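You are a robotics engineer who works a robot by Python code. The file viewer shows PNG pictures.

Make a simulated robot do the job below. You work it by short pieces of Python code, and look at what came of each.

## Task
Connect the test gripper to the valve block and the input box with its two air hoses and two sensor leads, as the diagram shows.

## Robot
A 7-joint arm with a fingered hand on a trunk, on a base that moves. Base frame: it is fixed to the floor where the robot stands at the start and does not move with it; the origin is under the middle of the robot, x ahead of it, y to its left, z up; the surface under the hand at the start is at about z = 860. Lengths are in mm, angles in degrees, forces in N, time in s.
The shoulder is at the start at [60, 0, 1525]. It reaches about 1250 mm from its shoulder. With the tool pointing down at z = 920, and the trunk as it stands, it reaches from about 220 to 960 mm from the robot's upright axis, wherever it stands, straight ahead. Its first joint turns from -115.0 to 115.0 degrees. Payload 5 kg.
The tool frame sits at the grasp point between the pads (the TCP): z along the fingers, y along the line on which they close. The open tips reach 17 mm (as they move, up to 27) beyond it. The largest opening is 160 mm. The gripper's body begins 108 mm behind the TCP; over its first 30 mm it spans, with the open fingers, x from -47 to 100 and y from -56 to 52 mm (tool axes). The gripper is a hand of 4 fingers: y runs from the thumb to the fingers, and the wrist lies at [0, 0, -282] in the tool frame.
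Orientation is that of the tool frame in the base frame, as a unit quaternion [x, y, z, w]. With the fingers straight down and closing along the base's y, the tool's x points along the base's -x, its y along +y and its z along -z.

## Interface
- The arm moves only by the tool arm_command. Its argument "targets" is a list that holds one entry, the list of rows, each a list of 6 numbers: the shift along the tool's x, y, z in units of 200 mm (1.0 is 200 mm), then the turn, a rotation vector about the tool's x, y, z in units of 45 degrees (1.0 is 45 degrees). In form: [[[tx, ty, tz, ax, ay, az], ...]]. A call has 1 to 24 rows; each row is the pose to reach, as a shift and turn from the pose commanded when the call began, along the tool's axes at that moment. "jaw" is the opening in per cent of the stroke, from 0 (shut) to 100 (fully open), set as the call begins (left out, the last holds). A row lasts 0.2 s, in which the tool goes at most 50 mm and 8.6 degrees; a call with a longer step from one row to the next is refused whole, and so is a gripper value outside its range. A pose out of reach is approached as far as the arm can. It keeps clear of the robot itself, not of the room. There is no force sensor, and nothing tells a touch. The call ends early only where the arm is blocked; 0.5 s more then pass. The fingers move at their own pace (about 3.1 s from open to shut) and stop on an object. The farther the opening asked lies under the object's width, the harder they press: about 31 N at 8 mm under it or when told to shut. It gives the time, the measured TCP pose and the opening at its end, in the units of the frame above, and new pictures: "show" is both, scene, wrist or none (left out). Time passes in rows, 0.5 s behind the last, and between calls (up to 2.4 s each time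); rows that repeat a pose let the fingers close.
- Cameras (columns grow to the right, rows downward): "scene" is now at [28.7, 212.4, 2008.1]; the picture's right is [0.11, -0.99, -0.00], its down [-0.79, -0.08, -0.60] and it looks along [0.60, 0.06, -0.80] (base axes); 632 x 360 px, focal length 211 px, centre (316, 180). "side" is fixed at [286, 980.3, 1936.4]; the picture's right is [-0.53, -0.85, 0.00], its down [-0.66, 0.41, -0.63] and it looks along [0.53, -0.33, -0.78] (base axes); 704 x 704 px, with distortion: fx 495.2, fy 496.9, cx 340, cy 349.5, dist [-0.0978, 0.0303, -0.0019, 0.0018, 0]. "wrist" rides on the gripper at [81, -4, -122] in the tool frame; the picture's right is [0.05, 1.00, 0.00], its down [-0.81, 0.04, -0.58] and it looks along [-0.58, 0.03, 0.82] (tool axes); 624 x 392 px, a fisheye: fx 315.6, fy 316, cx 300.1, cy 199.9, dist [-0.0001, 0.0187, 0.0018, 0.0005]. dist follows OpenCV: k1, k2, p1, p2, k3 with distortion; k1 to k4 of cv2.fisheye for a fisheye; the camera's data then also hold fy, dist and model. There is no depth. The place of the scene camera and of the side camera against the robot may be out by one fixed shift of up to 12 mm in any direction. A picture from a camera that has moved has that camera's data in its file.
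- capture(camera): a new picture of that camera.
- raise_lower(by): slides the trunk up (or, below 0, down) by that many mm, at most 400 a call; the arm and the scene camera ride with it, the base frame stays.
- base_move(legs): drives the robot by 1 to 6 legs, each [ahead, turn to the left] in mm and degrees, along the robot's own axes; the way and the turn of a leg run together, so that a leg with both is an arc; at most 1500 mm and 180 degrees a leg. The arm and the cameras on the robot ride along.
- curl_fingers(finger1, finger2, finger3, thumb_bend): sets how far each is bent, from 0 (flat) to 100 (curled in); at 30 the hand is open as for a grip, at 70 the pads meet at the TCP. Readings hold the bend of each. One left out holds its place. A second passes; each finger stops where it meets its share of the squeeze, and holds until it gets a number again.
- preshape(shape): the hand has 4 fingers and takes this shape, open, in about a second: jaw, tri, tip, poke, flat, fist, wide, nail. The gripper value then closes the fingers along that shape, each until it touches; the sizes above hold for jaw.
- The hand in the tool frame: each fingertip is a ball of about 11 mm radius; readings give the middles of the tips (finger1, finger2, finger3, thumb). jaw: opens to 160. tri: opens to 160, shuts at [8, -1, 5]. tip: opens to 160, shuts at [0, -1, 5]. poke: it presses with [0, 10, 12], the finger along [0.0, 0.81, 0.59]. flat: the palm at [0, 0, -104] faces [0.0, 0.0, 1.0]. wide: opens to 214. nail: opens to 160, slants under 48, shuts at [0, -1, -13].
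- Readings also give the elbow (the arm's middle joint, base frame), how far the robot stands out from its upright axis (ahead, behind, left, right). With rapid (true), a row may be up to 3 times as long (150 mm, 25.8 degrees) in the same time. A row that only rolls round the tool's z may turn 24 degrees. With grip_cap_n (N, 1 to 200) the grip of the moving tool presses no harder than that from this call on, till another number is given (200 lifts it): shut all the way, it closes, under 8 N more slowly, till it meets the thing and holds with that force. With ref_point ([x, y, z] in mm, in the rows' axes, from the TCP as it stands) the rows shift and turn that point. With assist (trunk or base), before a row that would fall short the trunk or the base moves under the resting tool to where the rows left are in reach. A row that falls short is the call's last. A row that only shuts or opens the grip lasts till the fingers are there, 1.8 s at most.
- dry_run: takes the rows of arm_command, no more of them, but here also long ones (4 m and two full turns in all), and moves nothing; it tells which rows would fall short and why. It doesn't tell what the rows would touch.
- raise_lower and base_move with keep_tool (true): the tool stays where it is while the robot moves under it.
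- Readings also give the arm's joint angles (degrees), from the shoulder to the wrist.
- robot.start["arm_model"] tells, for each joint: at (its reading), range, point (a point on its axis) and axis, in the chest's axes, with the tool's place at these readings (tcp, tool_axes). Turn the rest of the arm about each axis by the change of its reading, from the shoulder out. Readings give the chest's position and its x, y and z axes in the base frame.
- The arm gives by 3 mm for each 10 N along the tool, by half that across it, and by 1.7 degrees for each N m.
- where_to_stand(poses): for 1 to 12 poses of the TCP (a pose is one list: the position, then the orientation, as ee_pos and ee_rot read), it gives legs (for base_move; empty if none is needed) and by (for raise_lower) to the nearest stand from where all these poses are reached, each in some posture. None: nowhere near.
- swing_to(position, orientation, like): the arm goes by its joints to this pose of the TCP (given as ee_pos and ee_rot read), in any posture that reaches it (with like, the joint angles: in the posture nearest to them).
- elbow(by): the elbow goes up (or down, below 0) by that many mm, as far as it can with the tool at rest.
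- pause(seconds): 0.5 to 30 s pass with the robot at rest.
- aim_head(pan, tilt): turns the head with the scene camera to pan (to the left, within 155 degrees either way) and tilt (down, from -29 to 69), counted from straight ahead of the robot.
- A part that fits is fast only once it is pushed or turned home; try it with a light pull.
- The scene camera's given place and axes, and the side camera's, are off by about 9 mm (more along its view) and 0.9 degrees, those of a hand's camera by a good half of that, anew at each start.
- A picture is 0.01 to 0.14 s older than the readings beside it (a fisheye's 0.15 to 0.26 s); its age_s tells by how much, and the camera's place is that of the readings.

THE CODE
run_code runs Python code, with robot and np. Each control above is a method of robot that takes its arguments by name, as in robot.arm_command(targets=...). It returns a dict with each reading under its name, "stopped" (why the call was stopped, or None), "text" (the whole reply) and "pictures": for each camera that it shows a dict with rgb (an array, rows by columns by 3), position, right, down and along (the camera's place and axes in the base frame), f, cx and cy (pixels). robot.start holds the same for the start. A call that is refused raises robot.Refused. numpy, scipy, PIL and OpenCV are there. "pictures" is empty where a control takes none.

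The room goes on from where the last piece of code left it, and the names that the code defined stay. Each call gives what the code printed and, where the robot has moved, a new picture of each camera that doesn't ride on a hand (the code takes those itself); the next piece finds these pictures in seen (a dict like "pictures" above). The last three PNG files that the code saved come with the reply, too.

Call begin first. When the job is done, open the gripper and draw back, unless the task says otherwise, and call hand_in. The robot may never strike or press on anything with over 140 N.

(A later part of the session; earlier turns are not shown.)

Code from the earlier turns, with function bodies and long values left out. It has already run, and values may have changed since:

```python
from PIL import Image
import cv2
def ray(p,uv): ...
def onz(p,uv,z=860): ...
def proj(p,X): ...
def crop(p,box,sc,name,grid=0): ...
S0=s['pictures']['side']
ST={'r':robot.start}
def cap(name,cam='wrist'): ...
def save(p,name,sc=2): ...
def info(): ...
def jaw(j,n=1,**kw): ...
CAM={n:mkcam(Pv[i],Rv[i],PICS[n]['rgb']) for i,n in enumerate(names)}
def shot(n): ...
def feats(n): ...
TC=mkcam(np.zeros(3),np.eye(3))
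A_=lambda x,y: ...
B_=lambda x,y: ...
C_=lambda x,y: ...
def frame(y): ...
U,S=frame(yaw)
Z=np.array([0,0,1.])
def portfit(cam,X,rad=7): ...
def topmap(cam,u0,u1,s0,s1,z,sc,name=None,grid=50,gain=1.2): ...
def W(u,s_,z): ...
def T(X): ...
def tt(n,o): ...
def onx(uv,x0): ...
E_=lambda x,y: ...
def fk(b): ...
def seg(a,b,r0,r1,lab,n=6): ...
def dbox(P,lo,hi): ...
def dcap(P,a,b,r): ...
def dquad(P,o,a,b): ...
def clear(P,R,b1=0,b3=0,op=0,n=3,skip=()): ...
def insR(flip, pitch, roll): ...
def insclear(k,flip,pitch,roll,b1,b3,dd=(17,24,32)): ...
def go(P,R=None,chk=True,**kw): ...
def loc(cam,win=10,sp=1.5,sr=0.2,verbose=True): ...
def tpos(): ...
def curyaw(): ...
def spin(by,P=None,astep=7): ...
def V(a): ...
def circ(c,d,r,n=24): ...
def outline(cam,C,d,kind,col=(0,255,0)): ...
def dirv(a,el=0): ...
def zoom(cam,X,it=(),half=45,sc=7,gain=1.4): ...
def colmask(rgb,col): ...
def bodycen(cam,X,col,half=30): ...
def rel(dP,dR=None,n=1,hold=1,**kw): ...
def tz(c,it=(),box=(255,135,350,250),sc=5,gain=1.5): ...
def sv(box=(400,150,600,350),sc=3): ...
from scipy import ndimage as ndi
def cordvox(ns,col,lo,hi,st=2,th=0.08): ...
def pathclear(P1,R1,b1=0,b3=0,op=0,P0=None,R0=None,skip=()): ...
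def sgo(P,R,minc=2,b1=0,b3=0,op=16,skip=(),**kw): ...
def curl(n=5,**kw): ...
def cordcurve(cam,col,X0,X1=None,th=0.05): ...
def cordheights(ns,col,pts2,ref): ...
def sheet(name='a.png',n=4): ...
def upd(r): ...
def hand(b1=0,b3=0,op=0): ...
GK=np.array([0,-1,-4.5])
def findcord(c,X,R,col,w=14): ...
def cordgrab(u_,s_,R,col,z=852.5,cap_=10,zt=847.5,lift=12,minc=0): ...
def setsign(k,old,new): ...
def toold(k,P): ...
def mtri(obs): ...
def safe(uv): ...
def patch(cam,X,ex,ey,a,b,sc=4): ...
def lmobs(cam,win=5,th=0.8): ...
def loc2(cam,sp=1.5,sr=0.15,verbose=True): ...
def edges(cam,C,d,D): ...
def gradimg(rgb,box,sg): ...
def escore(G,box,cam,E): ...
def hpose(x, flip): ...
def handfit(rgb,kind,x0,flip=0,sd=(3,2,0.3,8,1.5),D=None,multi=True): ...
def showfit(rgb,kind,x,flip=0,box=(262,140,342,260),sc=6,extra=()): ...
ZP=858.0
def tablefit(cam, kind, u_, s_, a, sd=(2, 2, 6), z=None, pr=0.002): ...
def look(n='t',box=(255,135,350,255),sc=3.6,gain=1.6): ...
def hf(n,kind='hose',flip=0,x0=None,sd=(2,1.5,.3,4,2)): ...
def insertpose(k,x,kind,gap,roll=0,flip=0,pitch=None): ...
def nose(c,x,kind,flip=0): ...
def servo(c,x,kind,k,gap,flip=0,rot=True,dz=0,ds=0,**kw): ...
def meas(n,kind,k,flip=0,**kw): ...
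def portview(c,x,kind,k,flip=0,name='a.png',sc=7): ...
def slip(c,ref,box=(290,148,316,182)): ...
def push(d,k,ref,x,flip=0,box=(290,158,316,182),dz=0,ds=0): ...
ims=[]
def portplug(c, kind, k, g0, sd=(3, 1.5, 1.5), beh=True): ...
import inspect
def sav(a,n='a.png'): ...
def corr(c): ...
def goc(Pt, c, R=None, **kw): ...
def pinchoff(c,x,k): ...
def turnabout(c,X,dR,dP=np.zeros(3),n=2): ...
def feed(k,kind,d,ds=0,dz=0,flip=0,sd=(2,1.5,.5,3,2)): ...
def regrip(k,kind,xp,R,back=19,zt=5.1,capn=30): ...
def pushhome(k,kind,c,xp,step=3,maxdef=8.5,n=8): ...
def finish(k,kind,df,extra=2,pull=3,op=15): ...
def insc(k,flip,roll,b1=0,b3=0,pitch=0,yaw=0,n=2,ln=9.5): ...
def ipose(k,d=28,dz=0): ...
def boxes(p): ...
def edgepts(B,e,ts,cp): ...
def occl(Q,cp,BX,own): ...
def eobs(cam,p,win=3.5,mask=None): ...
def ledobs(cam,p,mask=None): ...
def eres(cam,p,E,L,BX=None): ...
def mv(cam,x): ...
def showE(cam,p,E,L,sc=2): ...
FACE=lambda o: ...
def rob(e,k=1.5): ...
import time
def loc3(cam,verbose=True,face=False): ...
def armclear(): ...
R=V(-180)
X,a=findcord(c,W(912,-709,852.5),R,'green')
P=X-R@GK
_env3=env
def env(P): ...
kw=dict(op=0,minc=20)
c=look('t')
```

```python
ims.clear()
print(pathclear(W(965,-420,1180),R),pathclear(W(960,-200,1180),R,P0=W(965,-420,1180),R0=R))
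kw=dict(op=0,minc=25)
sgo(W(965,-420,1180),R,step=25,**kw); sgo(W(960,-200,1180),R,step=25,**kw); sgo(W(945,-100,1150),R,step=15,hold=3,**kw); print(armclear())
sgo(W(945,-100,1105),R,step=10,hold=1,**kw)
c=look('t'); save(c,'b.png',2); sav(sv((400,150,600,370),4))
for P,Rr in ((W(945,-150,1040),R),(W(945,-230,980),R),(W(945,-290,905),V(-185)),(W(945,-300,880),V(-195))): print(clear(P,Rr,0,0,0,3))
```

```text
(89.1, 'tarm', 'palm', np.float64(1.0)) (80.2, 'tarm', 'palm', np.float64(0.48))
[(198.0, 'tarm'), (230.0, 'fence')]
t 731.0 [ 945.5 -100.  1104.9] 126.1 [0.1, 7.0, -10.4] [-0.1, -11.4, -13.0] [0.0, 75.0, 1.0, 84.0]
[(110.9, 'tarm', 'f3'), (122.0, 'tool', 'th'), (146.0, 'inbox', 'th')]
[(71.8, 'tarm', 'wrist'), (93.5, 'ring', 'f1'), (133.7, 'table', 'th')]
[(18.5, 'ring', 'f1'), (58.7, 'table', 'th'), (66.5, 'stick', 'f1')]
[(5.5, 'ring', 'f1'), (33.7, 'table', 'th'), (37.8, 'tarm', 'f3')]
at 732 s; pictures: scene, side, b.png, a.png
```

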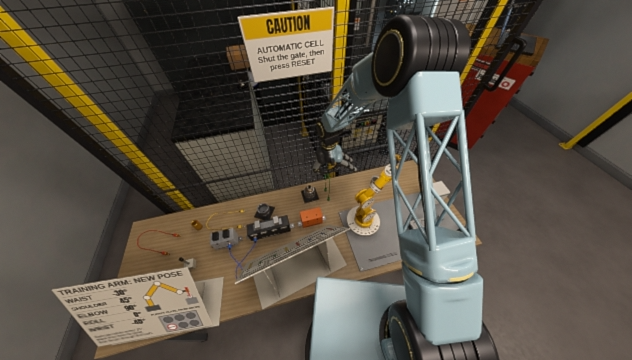

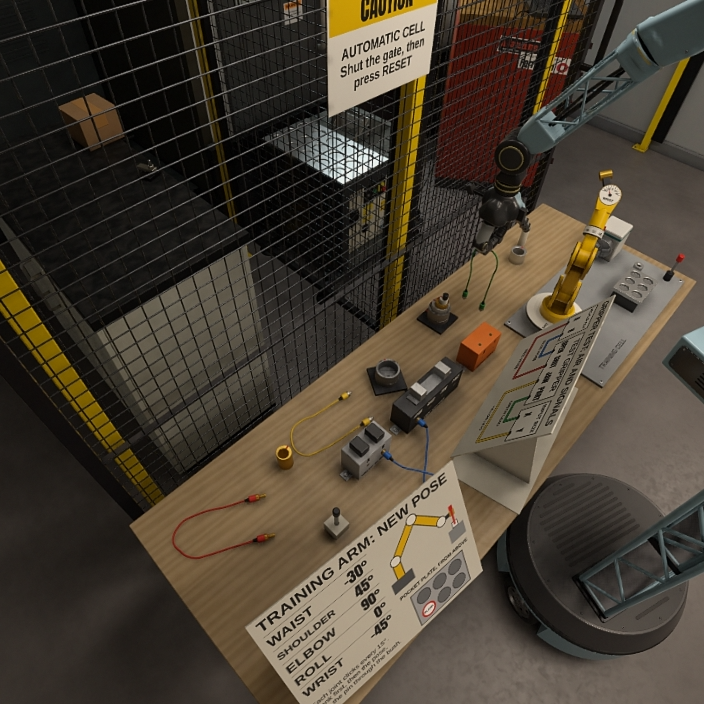

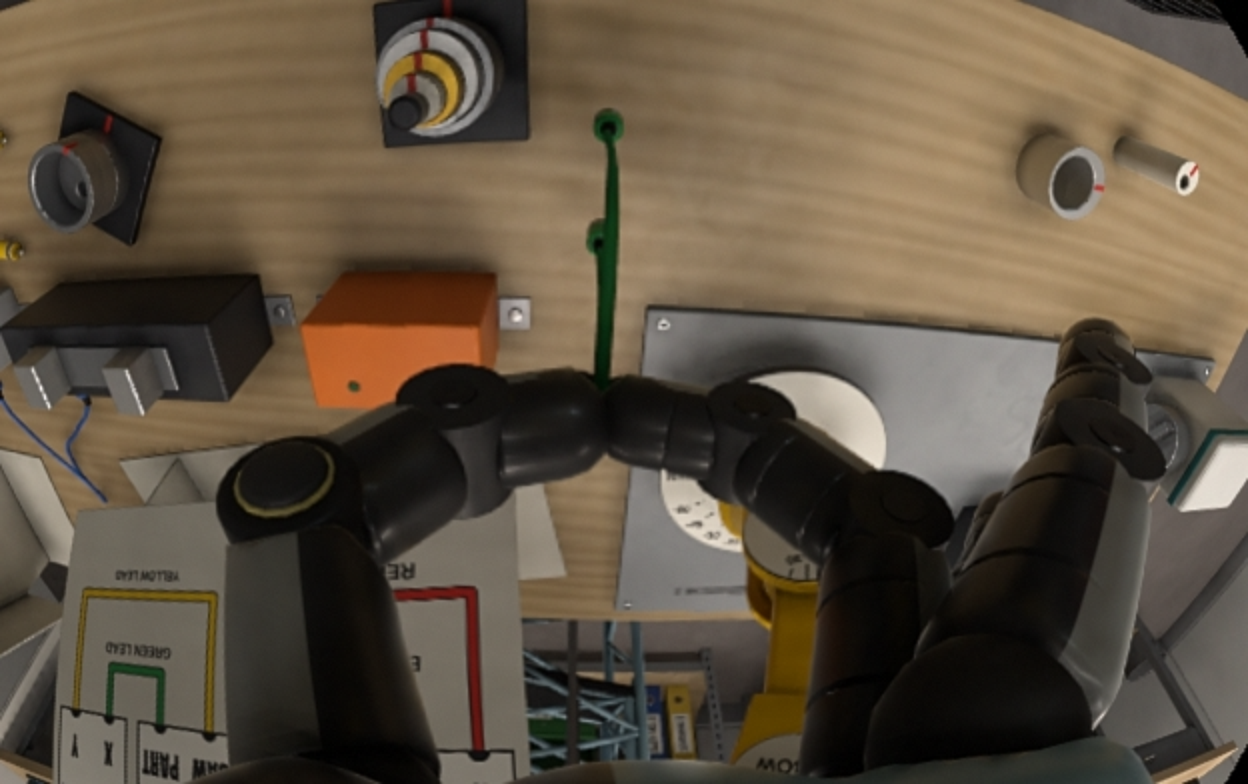

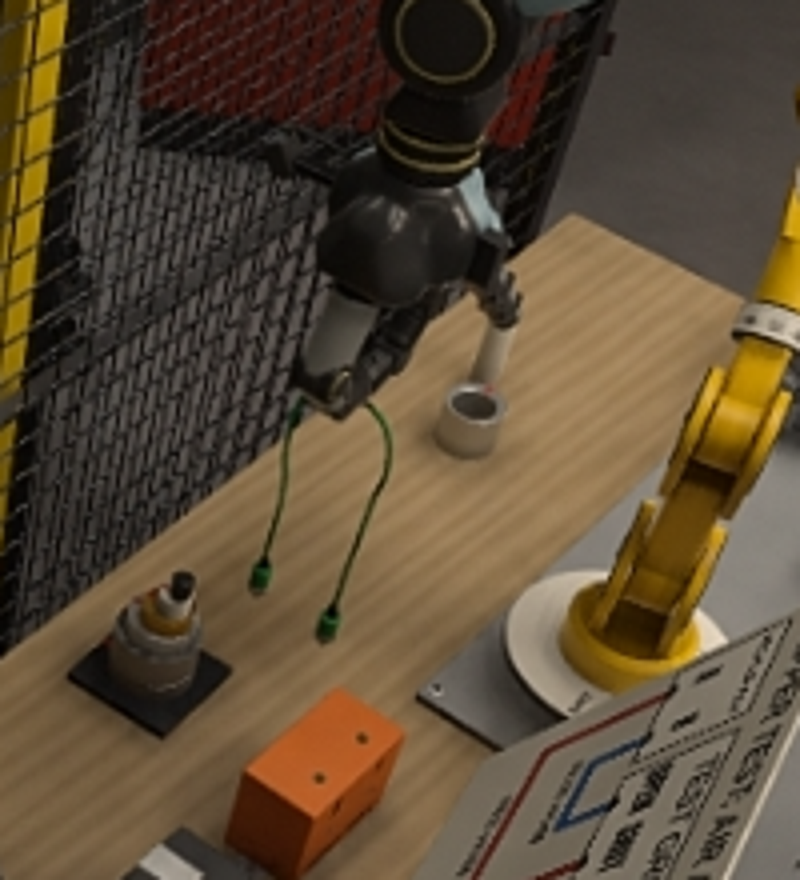

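```python
ims.clear()
kw=dict(op=0,minc=10,step=12)
for s_,z in ((-112,1095),(-145,1075),(-183,1045),(-225,1008)): sgo(W(945,s_,z),R,**kw)
a1=sv((400,150,600,370),3)
sgo(W(945,-265,962),R,**kw); sgo(W(943,-288,905),V(-185),hold=1,**kw); print(armclear())
c=look('t'); save(c,'b.png',2); sav(np.hstack([a1,sv((400,150,600,370),3)]))
```

```text
[(-14.0, 'tarm'), (220.0, 'ring')]
t 743.5 [ 942.8 -286.4  904.3] 126.1 [0.1, 7.0, -10.4] [-0.1, -11.4, -13.0] [0.0, 75.0, 1.0, 84.0]
at 744 s; pictures: scene, side, b.png, a.png
```

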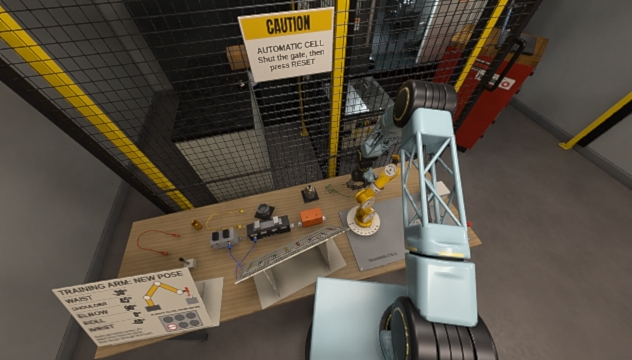

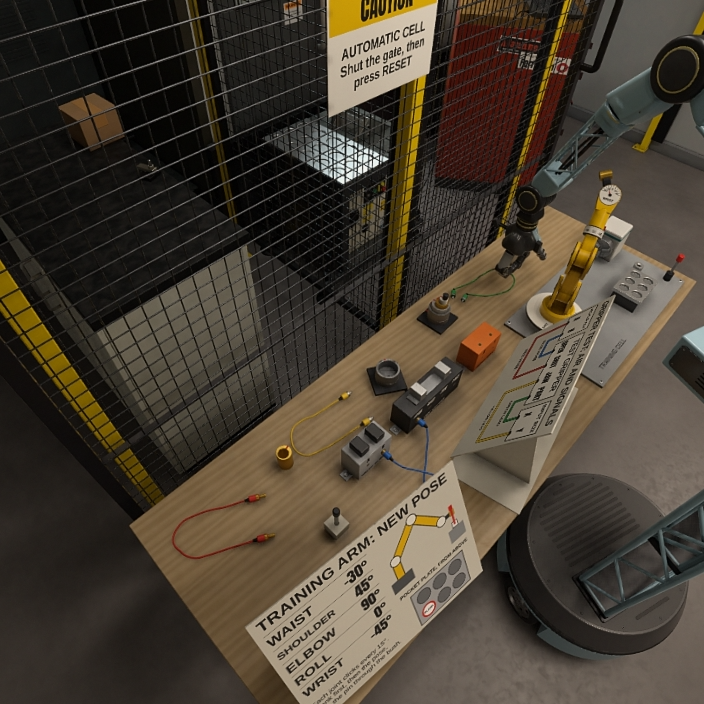

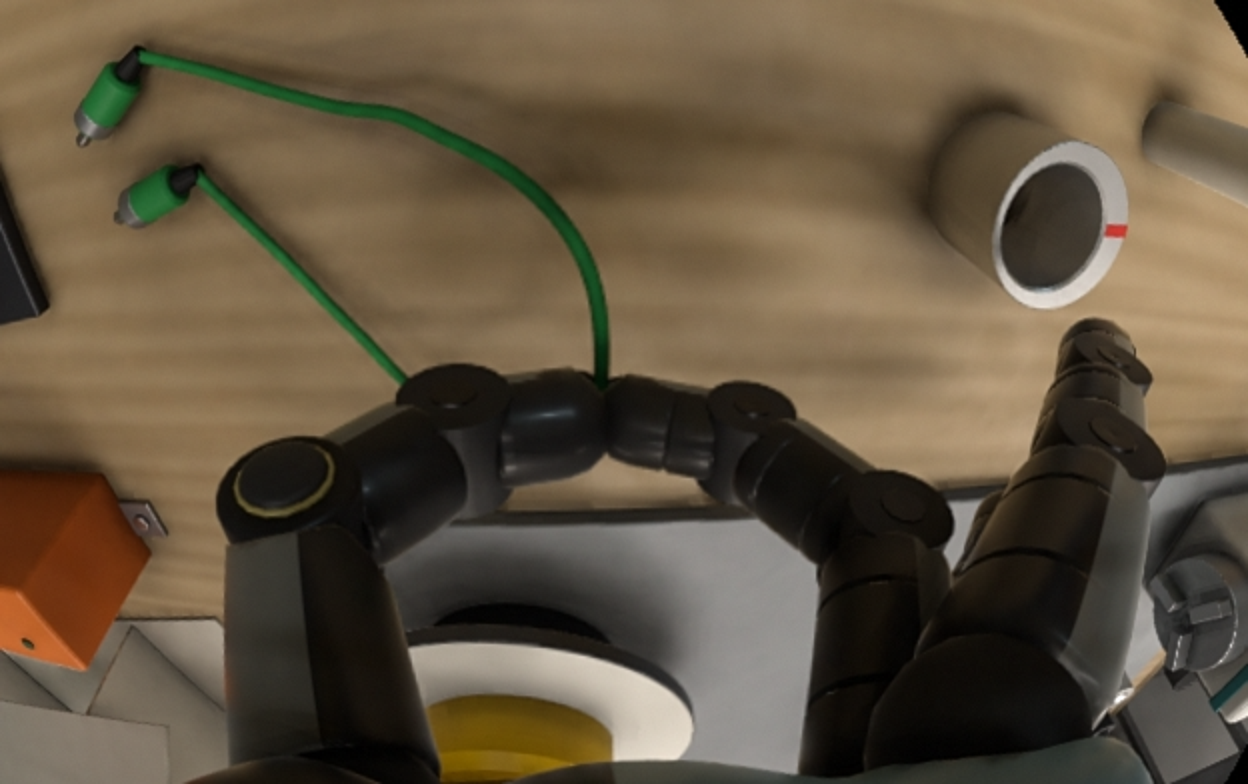

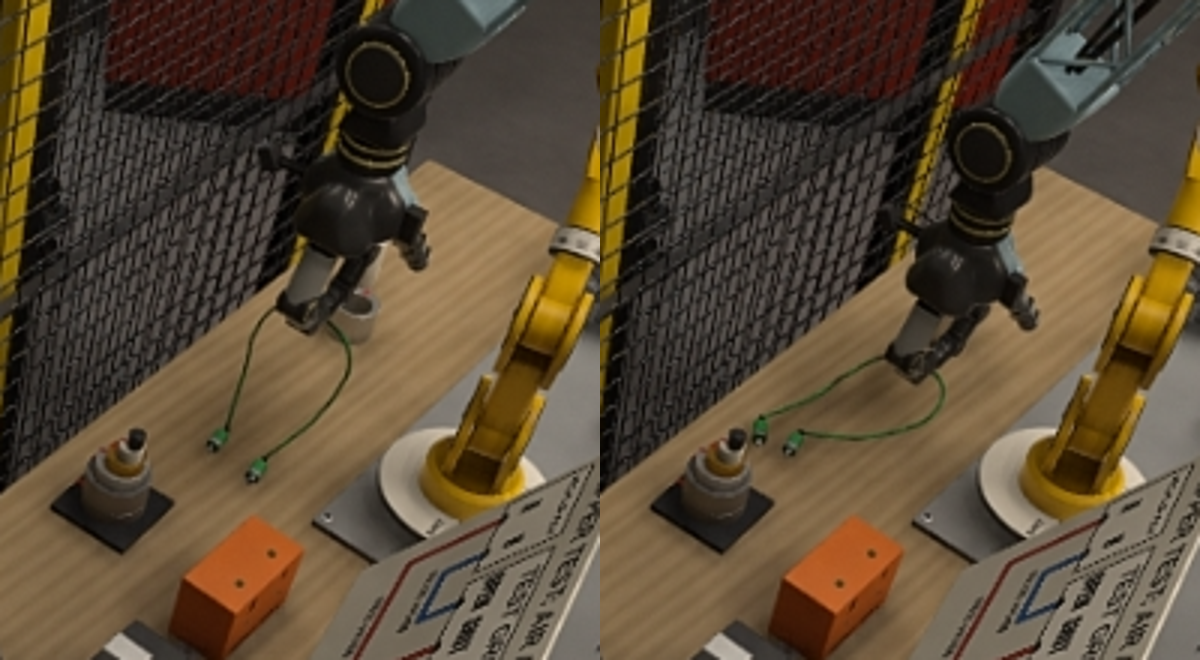

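```python
ims.clear(); info()
jaw(12,1); go(W(955,-240,960),V(-180),step=15); print(armclear())
sgo(W(955,-130,990),V(-120),op=0,minc=10,hold=2); print(armclear()); c=shot('g3')
q=cap('s','side'); box=(500,150,660,350); A=np.array(crop(S0,box,4,None)); B=np.array(crop(q,box,4,None)); sav(np.hstack([A,B]))
topmap(c,880,1100,-320,-30,858,4,'b.png',grid=20)
```

```text
pos [982.2, -74.3, 904.6] rot [0.998, 0.067, 0.001, 0.0] w 126.1 J [1.3, 64.7, 7.7, 91.9, -17.0, 24.4, 92.4] elbow [755.9, -101.3, 1588.9] base [226.6, -25.0, -7.0] chest [229.0, -30.6, 1414.3]
[(32.0, 'tarm'), (221.0, 'fence')]
[(103.0, 'tarm'), (222.0, 'fence')]
at 749 s; pictures: scene, side, a.png, b.png
```

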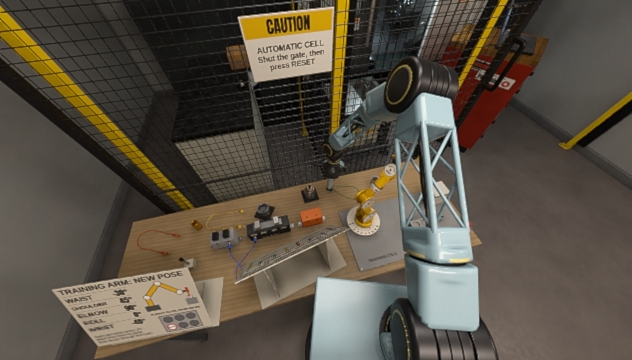

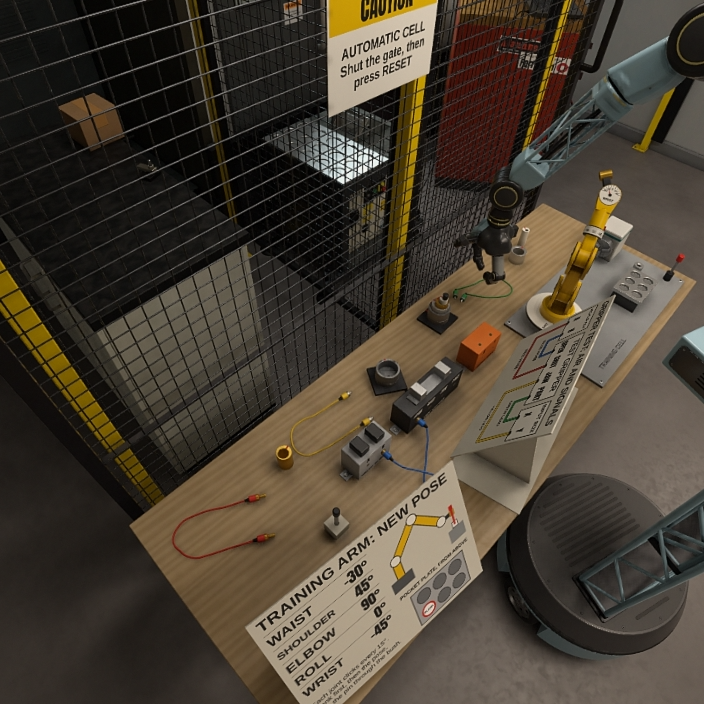

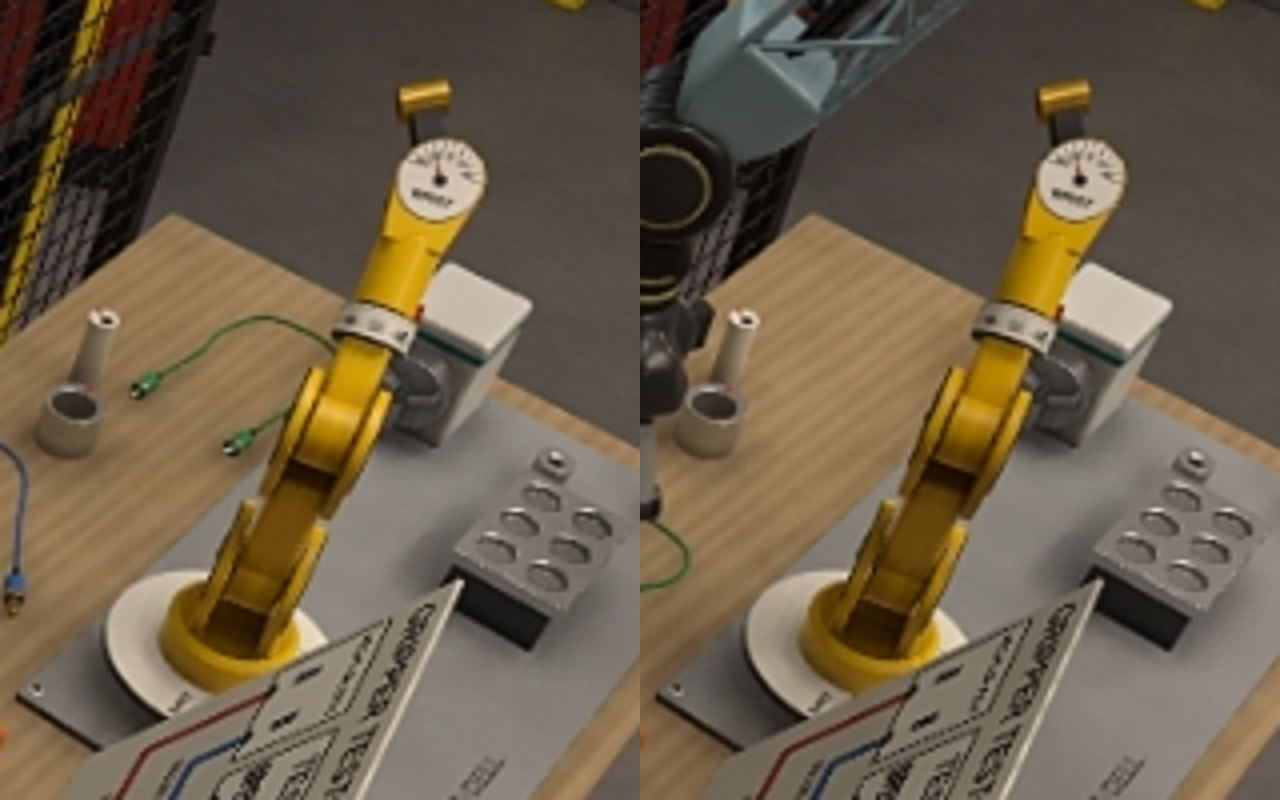

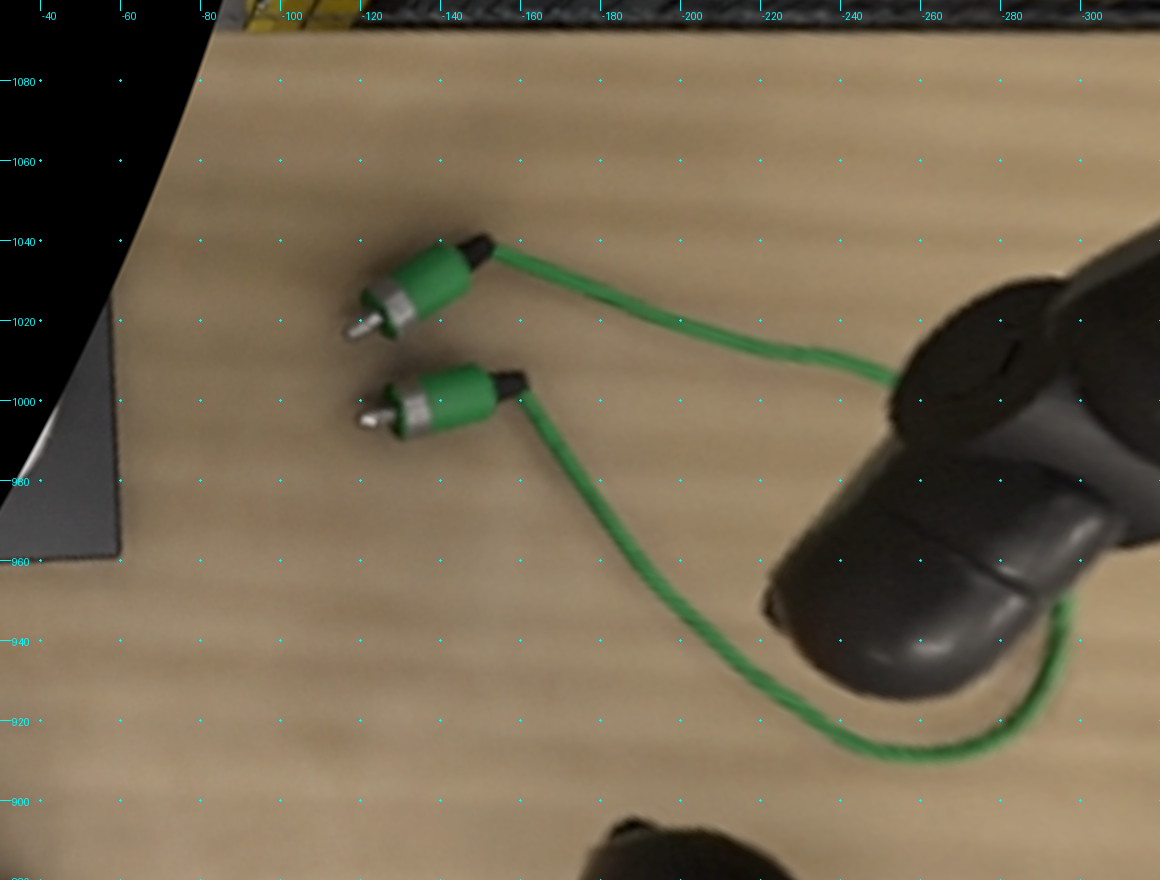

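```python
ims.clear()
def cordgrab2(u_,s_,R,col,zt=849.0,cap_=18):
    X=W(u_,s_,852.5); sgo(X-R@GK+35*Z,R,op=0,hold=2,minc=5); c=shot('cg'); X,a=findcord(c,X,R,col); print('cord at',T(X),'skew',round(a,1),armclear())
    P=X-R@GK; P[2]=zt; go(P,R,step=10,hold=2); look()
    jaw(0,1,grip_cap_n=cap_); jaw(0,1); upd(robot.curl_fingers(finger1=0,finger3=0)); rel(8*Z,n=2); look()
R=V(-145); print(clear(W(975,-177,849),R,0,0,0,3))
cordgrab2(975,-177,R,'green'); rel(-60*U+8*S,n=8); c=look(); sheet('a.png',3); save(c,'b.png',2)
```

```text
[(4.5, 'table', 'f1'), (60.1, 'tool', 'th'), (73.5, 'tarm', 'th')]
cord at [ 977.1 -180.1  852.5] skew 2.1 [(45.0, 'tarm'), (180.0, 'tool')]
t 752.0 [ 976.9 -181.   848.5] 19.9 [-0.3, 20.5, -12.4] [-0.4, -23.4, -14.3] [1.0, 70.0, 1.0, 56.0]
t 756.2 [ 978.2 -180.9  856.9] 125.8 [0.0, 7.7, -10.9] [-0.1, -12.0, -12.7] [0.0, 75.0, 0.0, 84.0]
t 758.2 [ 917.3 -171.8  857.5] 126.6 [0.0, 7.7, -10.9] [-0.1, -12.0, -12.7] [0.0, 75.0, 0.0, 84.0]
at 759 s; pictures: scene, side, a.png, b.png
```

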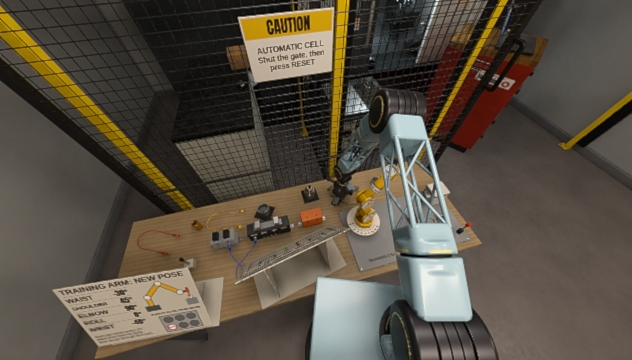

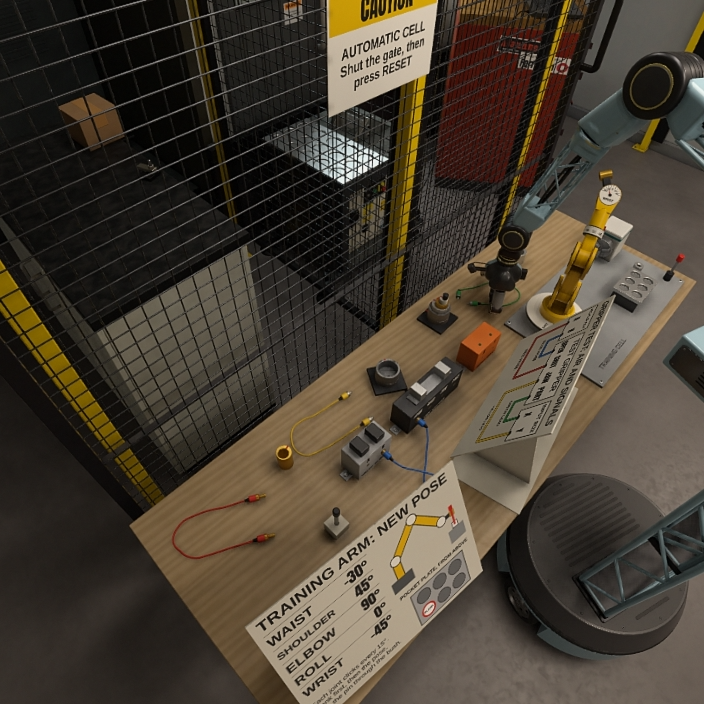

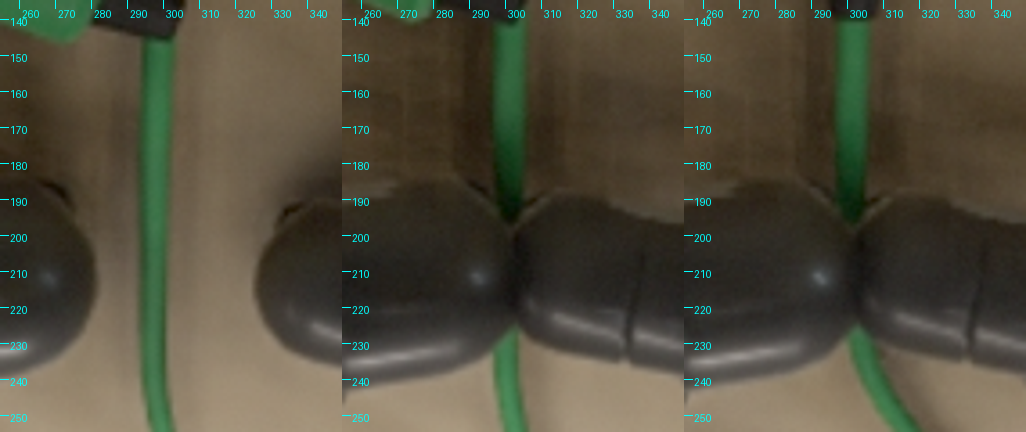

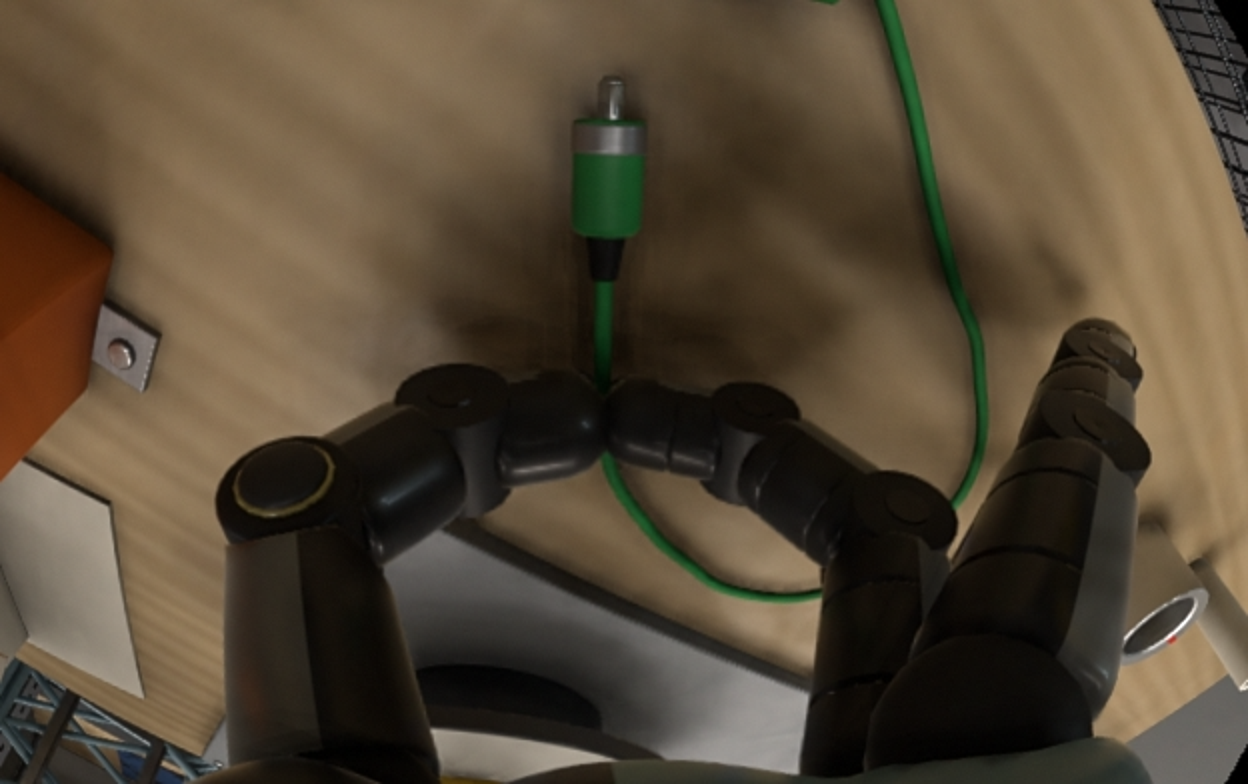

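```python
ims.clear(); print(armclear()); info()
jaw(12,1); c=shot('g4'); print(T(c['P'])); go(W(950,-150,960),R,step=20); print(armclear())
uv=np.array([303.5,97]); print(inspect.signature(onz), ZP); Xp=onz(c,uv,ZP); print(T(Xp))
upd(robot.preshape(shape='tip')); jaw(15,1); 
x,img=tablefit(c,'sens',*T(Xp)[:2],35); sav(img); xG=x.copy()
R=V(xG[2]-180); Pk=W(xG[0],xG[1],868.5)-R@np.array([0,-1,0]); print(clear(Pk,R,0,0,8))
sgo(Pk+30*Z,R,op=8,hold=2); c=shot('g5'); print(armclear()); x,img=tablefit(c,'sens',*xG); sav(img,'b.png')
```

```text
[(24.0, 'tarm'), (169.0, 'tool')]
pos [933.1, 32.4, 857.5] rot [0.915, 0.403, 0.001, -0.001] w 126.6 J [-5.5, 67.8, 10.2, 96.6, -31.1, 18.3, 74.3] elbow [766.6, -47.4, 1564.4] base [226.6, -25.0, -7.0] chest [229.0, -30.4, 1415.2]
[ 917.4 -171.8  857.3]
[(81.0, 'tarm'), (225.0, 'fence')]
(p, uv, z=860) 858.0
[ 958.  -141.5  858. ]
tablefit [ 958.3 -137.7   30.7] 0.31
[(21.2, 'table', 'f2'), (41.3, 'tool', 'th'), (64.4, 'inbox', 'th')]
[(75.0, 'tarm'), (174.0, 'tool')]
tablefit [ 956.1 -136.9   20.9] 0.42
at 768 s; pictures: scene, side, a.png, b.png
```

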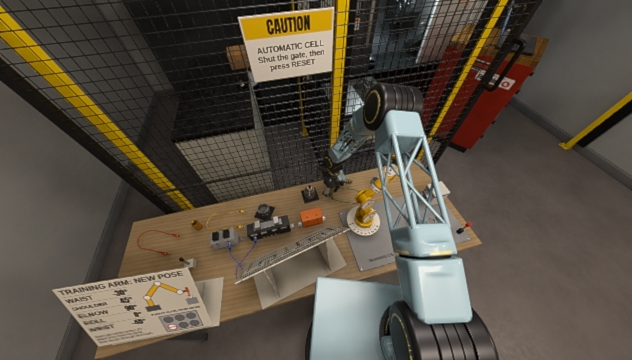

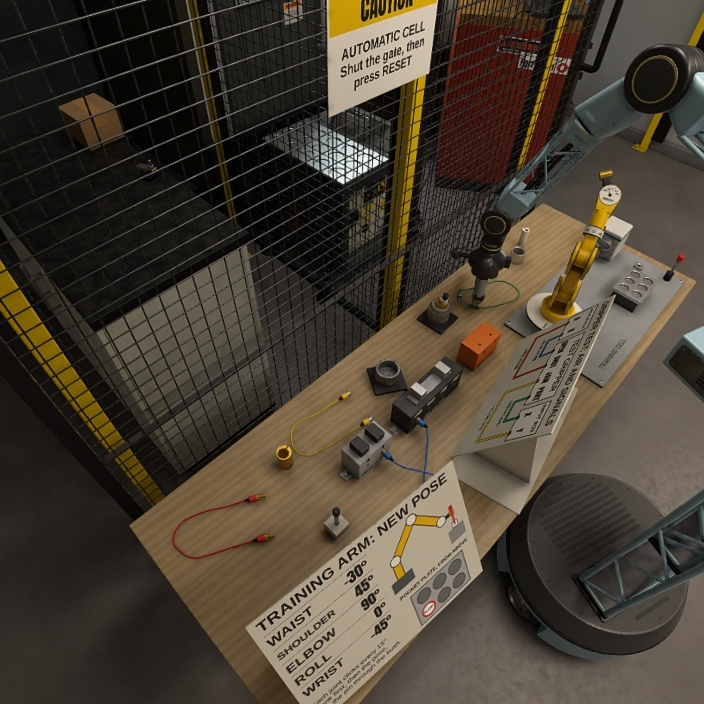

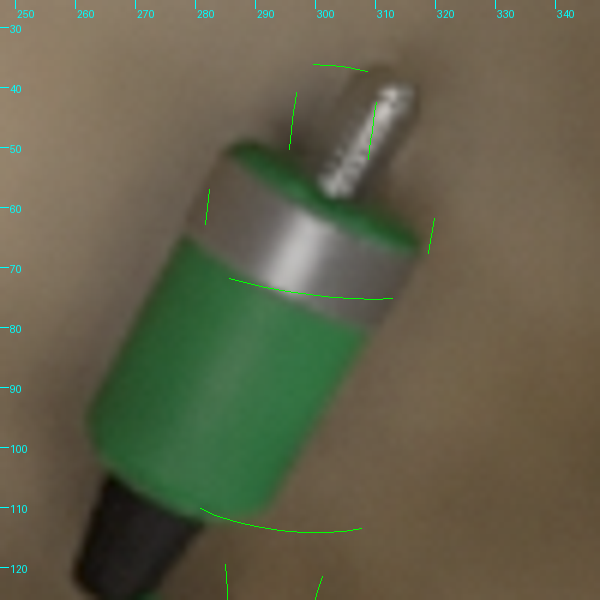

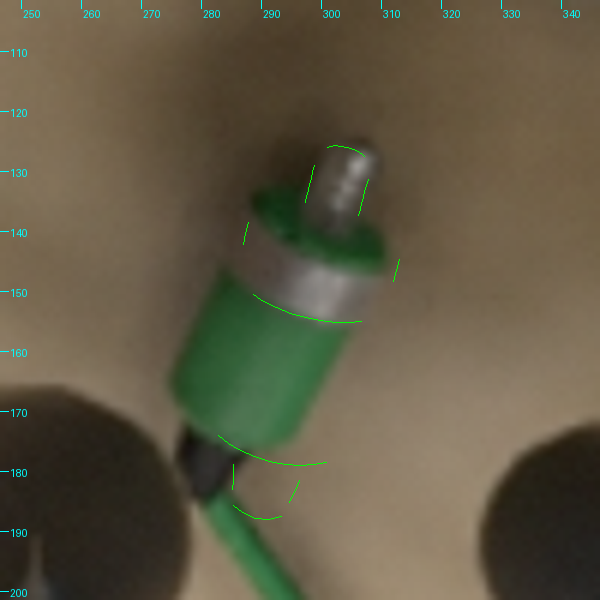

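```python
def chroma(rgb,col):
    f=rgb.astype(np.float32); r,g,b=f[...,0],f[...,1],f[...,2]; L=ndi.gaussian_filter(f.max(2),0.5)+6
    if col=='green': return np.clip(((g-r)/L+0.06)/0.42,0,1)
    if col=='blue': return np.clip(((b-r)/L+0.0)/0.5,0,1)
    if col=='red': return np.clip(((r-g)/L-0.3)/0.38,0,1)
    if col=='yellow': return np.clip((((r+g)/2-b)/L-0.40)/0.28,0,1)
Image.fromarray((np.hstack([chroma(CAM['g4']['rgb'],'green')[20:140,240:350],chroma(CAM['g5']['rgb'],'green')[100:220,240:350],chroma(CAM['q6']['rgb'],'yellow')[80:200,200:310]])*255).astype(np.uint8)).resize((1320,480),Image.BICUBIC).save('a.png')
```

```text
at 768 s; pictures: a.png
```

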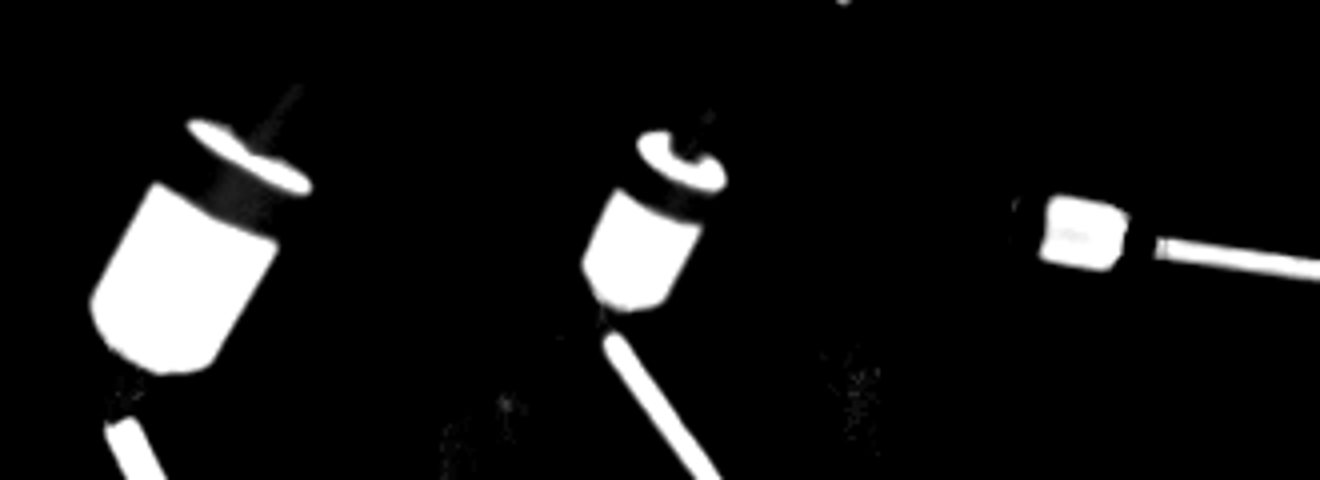

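```python
PM=dict(sens=dict(ln=9.5,rn=2.7,lf=-.6,lc0=.3,lc=6.6,rc=7.9,rb=7.5,lb=23.4,fr=1.5,r0=4.1,r1=3.,le=32.),hose=dict(ln=17.,rn=3.75,lf=-.6,lc0=.3,lc=6.6,rc=7.9,rb=7.5,lb=23.4,fr=1.5,r0=4.1,r1=3.,le=32.))
def profile(m):
    f=m['fr']
    return [(-m['ln'],0,0),(-m['ln'],m['rn']-1,0),(-m['ln']+1,m['rn'],0),(m['lf'],m['rn'],1),(m['lf'],m['rb']-1.2,1),(m['lc0'],m['rb']-.1,0),(m['lc0'],m['rc'],0),(m['lc'],m['rc'],0),(m['lc'],m['rb'],1),(m['lb']-f,m['rb'],1),(m['lb']-.3*f,m['rb']-.3*f,1),(m['lb'],m['rb']-f,1),(m['lb'],m['r0'],0),(m['le'],m['r1'],0),(m['le'],0,0)]
def cast(o,D,C,d,m):
    p=o-C; l0=-p@d; dl=-D@d; p0=p+l0*d; dp=D+dl[:,None]*d; A=(dp*dp).sum(1); B=dp@p0; Cc=p0@p0
    near=Cc-B*B/A<(m['rc']+.1)**2; ix=np.where(near)[0]; A=A[ix];B=B[ix];dl=dl[ix]
    tb=np.full(len(ix),1e9); cb=np.zeros(len(ix)); pr=profile(m)
    for (la,ra,cl),(lb,rb,_) in zip(pr[:-1],pr[1:]):
        with np.errstate(all='ignore'):
            if abs(lb-la)<1e-6:
                t=(la-l0)/dl; r2=Cc+2*B*t+A*t*t; ok=(r2>=min(ra,rb)**2)&(r2<=max(ra,rb)**2)&(t<tb)&(t>0); tb=np.where(ok,t,tb); cb=np.where(ok,cl,cb)
            else:
                b=(rb-ra)/(lb-la); a0=ra+b*(l0-la); a1=b*dl; qa=A-a1*a1; qb=B-a0*a1; qc=Cc-a0*a0; sq=np.sqrt(qb*qb-qa*qc)
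                for t in ((-qb-sq)/qa,(-qb+sq)/qa):
                    l=l0+t*dl; ok=(l>=min(la,lb))&(l<=max(la,lb))&(t<tb)&(t>0); tb=np.where(ok,t,tb); cb=np.where(ok,cl,cb)
    col=np.zeros(len(D)); hit=np.zeros(len(D)); col[ix]=cb; hit[ix]=tb<1e8; return col,hit
class Rn:
    def __init__(s,cam,col,C,d,ss=3,balls=(),mask=None,pad=9):
        q=proj(cam,np.array([C+10*d,C-30*d])); rad=8.5*316/np.linalg.norm(cam['position']-C)+pad
        s.box=b=[int(max(0,q[:,0].min()-rad)),int(max(0,q[:,1].min()-rad)),int(min(624,q[:,0].max()+rad)),int(min(392,q[:,1].max()+rad))]
        xs=b[0]+(np.arange((b[2]-b[0])*ss)+.5)/ss-.5; ys=b[1]+(np.arange((b[3]-b[1])*ss)+.5)/ss-.5; X,Y=np.meshgrid(xs,ys); s.sh=X.shape; s.ss=ss
        s.D=ray(cam,np.c_[X.ravel(),Y.ravel()]); s.o=cam['position']; s.cam=cam; s.obs0=chroma(cam['rgb'],col)[b[1]:b[3],b[0]:b[2]]
        w=np.ones(len(s.D))
        for X0,r in list(balls)+[(C-(33+3.5*i)*d,3.5+1.6*i) for i in range(5)]:
            v=X0-s.o; w[np.linalg.norm(np.cross(s.D,v),axis=1)<r]=0
        s.w=s.dn(w)>.99
        if mask is not None: s.w&=~mask[b[1]:b[3],b[0]:b[2]]
    def dn(s,a): return a.reshape(s.sh[0]//s.ss,s.ss,s.sh[1]//s.ss,s.ss).mean((1,3))
    def res(s,C,d,m,sg):
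        a=ndi.gaussian_filter(s.dn(cast(s.o,s.D,C,d,m)[0]),.45); a=np.clip((a-.08)/.72,0,1); e=(a-s.obs0)*s.w
        return ndi.gaussian_filter(e,sg).ravel()*np.sqrt(sg)
    def show(s,C,d,m,sc=6):
        col,hit=cast(s.o,s.D,C,d,m); b=s.box; im=np.array(Image.fromarray(s.cam['rgb'][b[1]:b[3],b[0]:b[2]]).resize(((b[2]-b[0])*sc,(b[3]-b[1])*sc),Image.BICUBIC)).astype(float)*1.5
        for a,cl in ((hit,(255,255,255)),(col,(255,0,255))):
            a=cv2.resize(a.reshape(s.sh).astype(np.float32),im.shape[1::-1])>.5; im[a^ndi.binary_erosion(a)]=cl
        im[~cv2.resize(s.w.astype(np.uint8),im.shape[1::-1],interpolation=0).astype(bool)]*=.7
        return np.clip(im,0,255).astype(np.uint8)
def gn(f,x,h,its=6):
    x=np.array(x,float); r=f(x)
    for it in range(its):
        J=np.array([(f(x+h[i]*e)-f(x-h[i]*e))/(2*h[i]) for i,e in enumerate(np.eye(len(x)))]).T; dx=-np.linalg.lstsq(J,r,rcond=None)[0]
        for k in (1,.4):
            r2=f(x+k*dx)
            if r2@r2<r@r: x=x+k*dx; r=r2; break
        else: break
        if np.abs(dx/h).max()<.15: break
    return x,r@r
def tfit(cam,kind,col,u_,s_,a,z=858.4,balls=(),mask=None):
    x=np.array([u_,s_,a],float); ps=lambda x:(W(x[0],x[1],z)+14.5*dirv(x[2]),dirv(x[2]))
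    for ss,sg,h in ((1,4,[.8,.8,4]),(2,1.5,[.4,.4,2]),(3,.7,[.2,.2,1])):
        Q=Rn(cam,col,*ps(x),ss=ss,balls=balls,mask=mask,pad=14 if ss==1 else 6); x,e=gn(lambda x:Q.res(*ps(x),PM[kind],sg),x,np.array(h))
    print('tfit',x.round(2).tolist(),round(e,1)); return x,Q.show(*ps(x),PM[kind])
def hcat(L):
    h=max(a.shape[0] for a in L); return np.hstack([np.pad(a,((0,h-a.shape[0]),(0,0),(0,0))) for a in L])
t0=time.time(); x4,i4=tfit(CAM['g4'],'sens','green',958,-136,10); x5,i5=tfit(CAM['g5'],'sens','green',957,-135,8); print(time.time()-t0)
kk=['lf','lc','rc','rb','lb','fr','rn']; ps=lambda x:(W(x[0],x[1],858.4)+14.5*dirv(x[2]),dirv(x[2]))
Q4=Rn(CAM['g4'],'green',*ps(x4)); Q5=Rn(CAM['g5'],'green',*ps(x5)); m0=np.array([PM['sens'][k] for k in kk])
def f(y):
    m=dict(PM['sens'],**dict(zip(kk,y[6:]))); return np.r_[Q4.res(*ps(y[:3]),m,.7),Q5.res(*ps(y[3:6]),m,.7),(y[6:]-m0)*.7]
y,e=gn(f,np.r_[x4,x5,m0],np.array([.2,.2,1]*2+[.15]*7)); print(y.round(2).tolist(),e); m=dict(PM['sens'],**dict(zip(kk,y[6:])))
sav(hcat([Q4.show(*ps(y[:3]),m),Q5.show(*ps(y[3:6]),m)]))
```

```text
tfit [956.67, -132.83, 8.72] 74.7
tfit [956.15, -133.23, 9.25] 49.4
1.2285077571868896
[956.36, -132.88, 8.79, 955.85, -133.27, 9.22, -0.96, 5.69, 8.52, 7.3, 24.02, 2.8, 2.6] 135.58468773931233
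at 768 s; pictures: a.png
```

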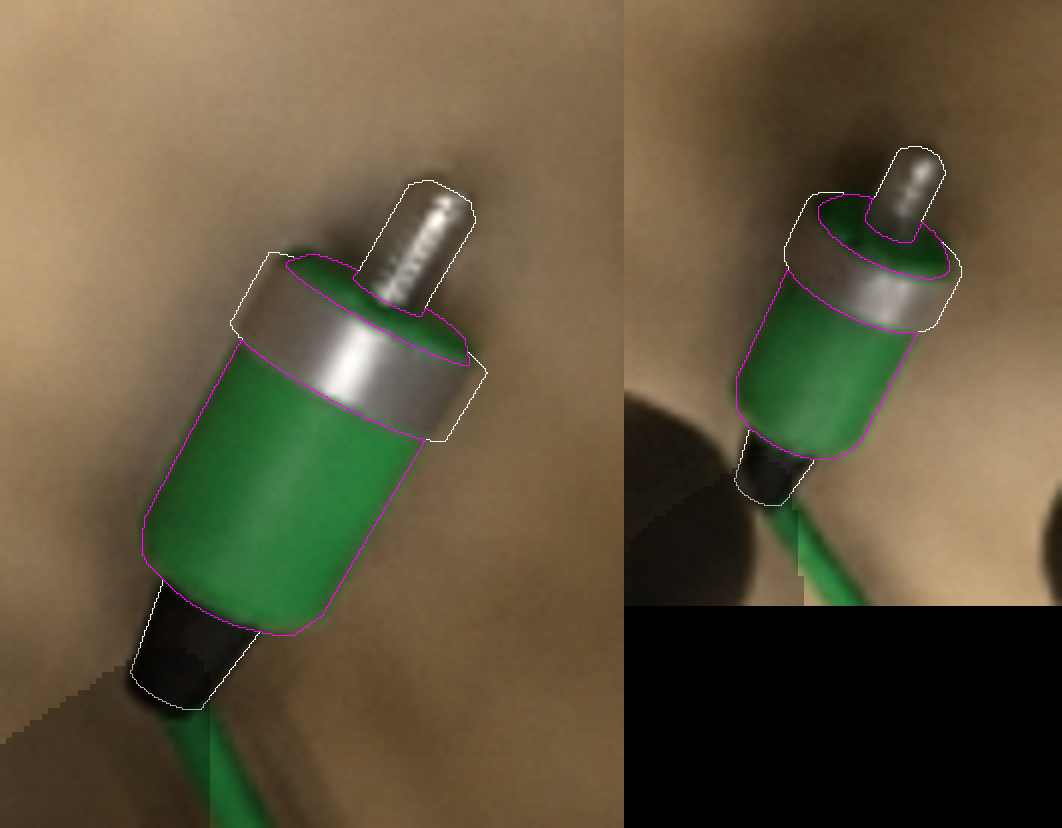

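```python
kk=['lf','lc0','lc','rb','lb','fr']; PM['sens'].update(rc=7.8,rn=2.6); m0=np.array([PM['sens'][k] for k in kk])
y,e=gn(f,np.r_[x4,x5,m0],np.array([.2,.2,1]*2+[.15]*6)); print(y.round(2).tolist(),e)
m=dict(PM['sens'],**dict(zip(kk,map(float,y[6:])))); sh=m['lf']+0.6; print('shift',sh)
for k in ('lf','lc0','lc','lb'): m[k]-=sh
PM['sens']=m; print(m)
def tips(): 
    ft=np.array(ST['r']['fingertips'],float); return ft[1],ft[3]
def fballs(c,ex=2.0):
    a,b=tips(); o=[]
    for t,sg in ((a,1),(b,-1)):
        o+=[(c['P']+c['R']@t,11+ex),(c['P']+c['R']@(t+[0,sg*8,-10]),11.5+ex),(c['P']+c['R']@(t+[0,sg*16,-22]),12+ex)]
    return o
def hfit(c,kind,col,x0,flip,sd=(3,3,.35,6,2.5),ex=1.5):
    x0=np.array(x0,float); sd=np.array(sd); x=x0.copy(); cam=dict(TC,rgb=c['rgb'],P=np.zeros(3),R=np.eye(3))
    for ss,sg,h in ((2,2.5,[.5,.5,.5,2.5,2.5]),(3,.7,[.2,.2,.3,.8,1.])):
        Q=Rn(cam,col,*hpose(x,flip),ss=ss,balls=fballs(cam,ex),pad=8); x,e=gn(lambda x:np.r_[Q.res(*hpose(x,flip),PM[kind],sg),(x-x0)/sd*.45],x,np.array(h))
    print('   hfit',x.round(2).tolist(),round(e,1)); return x,Q.show(*hpose(x,flip),PM[kind],sc=5)
def pick(kind,col,x,flip,back=17.5,zt=866.8,capn=25,lift=12):
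    R=V(x[2]-180*flip); Pk=lambda x:W(x[0],x[1],zt)-(back-14.5)*dirv(x[2])-R@np.array([0,-1,0])
    sgo(Pk(x)+28*Z,R,op=8,hold=2,minc=4); c=shot('pk'); x,im=tfit(c,kind,col,*x,balls=fballs(c)); L=[im]; print(armclear())
    R=V(x[2]-180*flip); go(Pk(x),R,step=10,hold=2); c=shot('pk'); print(T(c['P']))
    jaw(0,1,grip_cap_n=capn); jaw(0,1); upd(robot.curl_fingers(finger1=0,finger3=0)); rel(lift*Z,n=3); c=look('pk')
    xh,im=hfit(c,kind,col,[back,0,9,0,0],flip,sd=(3,3,1,6,2.5)); return c,xh,L+[im]
ims.clear(); c,xh,L=pick('sens','green',y[3:6],1); sav(hcat(L+ims))
```

```text
[956.45, -132.87, 8.79, 955.89, -133.27, 9.33, -0.89, 0.39, 5.95, 7.28, 24.09, 2.76] 136.20320623313245
shift -0.29024996397347336
{'ln': 9.5, 'rn': 2.6, 'lf': -0.6, 'lc0': 0.6770357891201767, 'lc': 6.238419837060513, 'rc': 7.8, 'rb': 7.284233478508823, 'lb': 24.38470090744692, 'fr': 2.7606214068499684, 'r0': 4.1, 'r1': 3.0, 'le': 32.0}
tfit [957.15, -132.82, 8.8] 66.2
[(80.0, 'tarm'), (172.0, 'tool')]
[ 953.6 -134.9  869. ]
pk 773.8 [ 951.9 -135.4  879.3] 134.9 [0.6, 11.5, 5.5] [0.1, -18.5, 3.8] [0.0, 70.0, 1.0, 67.0]
   hfit [18.94, -1.07, 8.68, -1.07, 1.47] 47.1
at 774 s; pictures: scene, side, a.png
```

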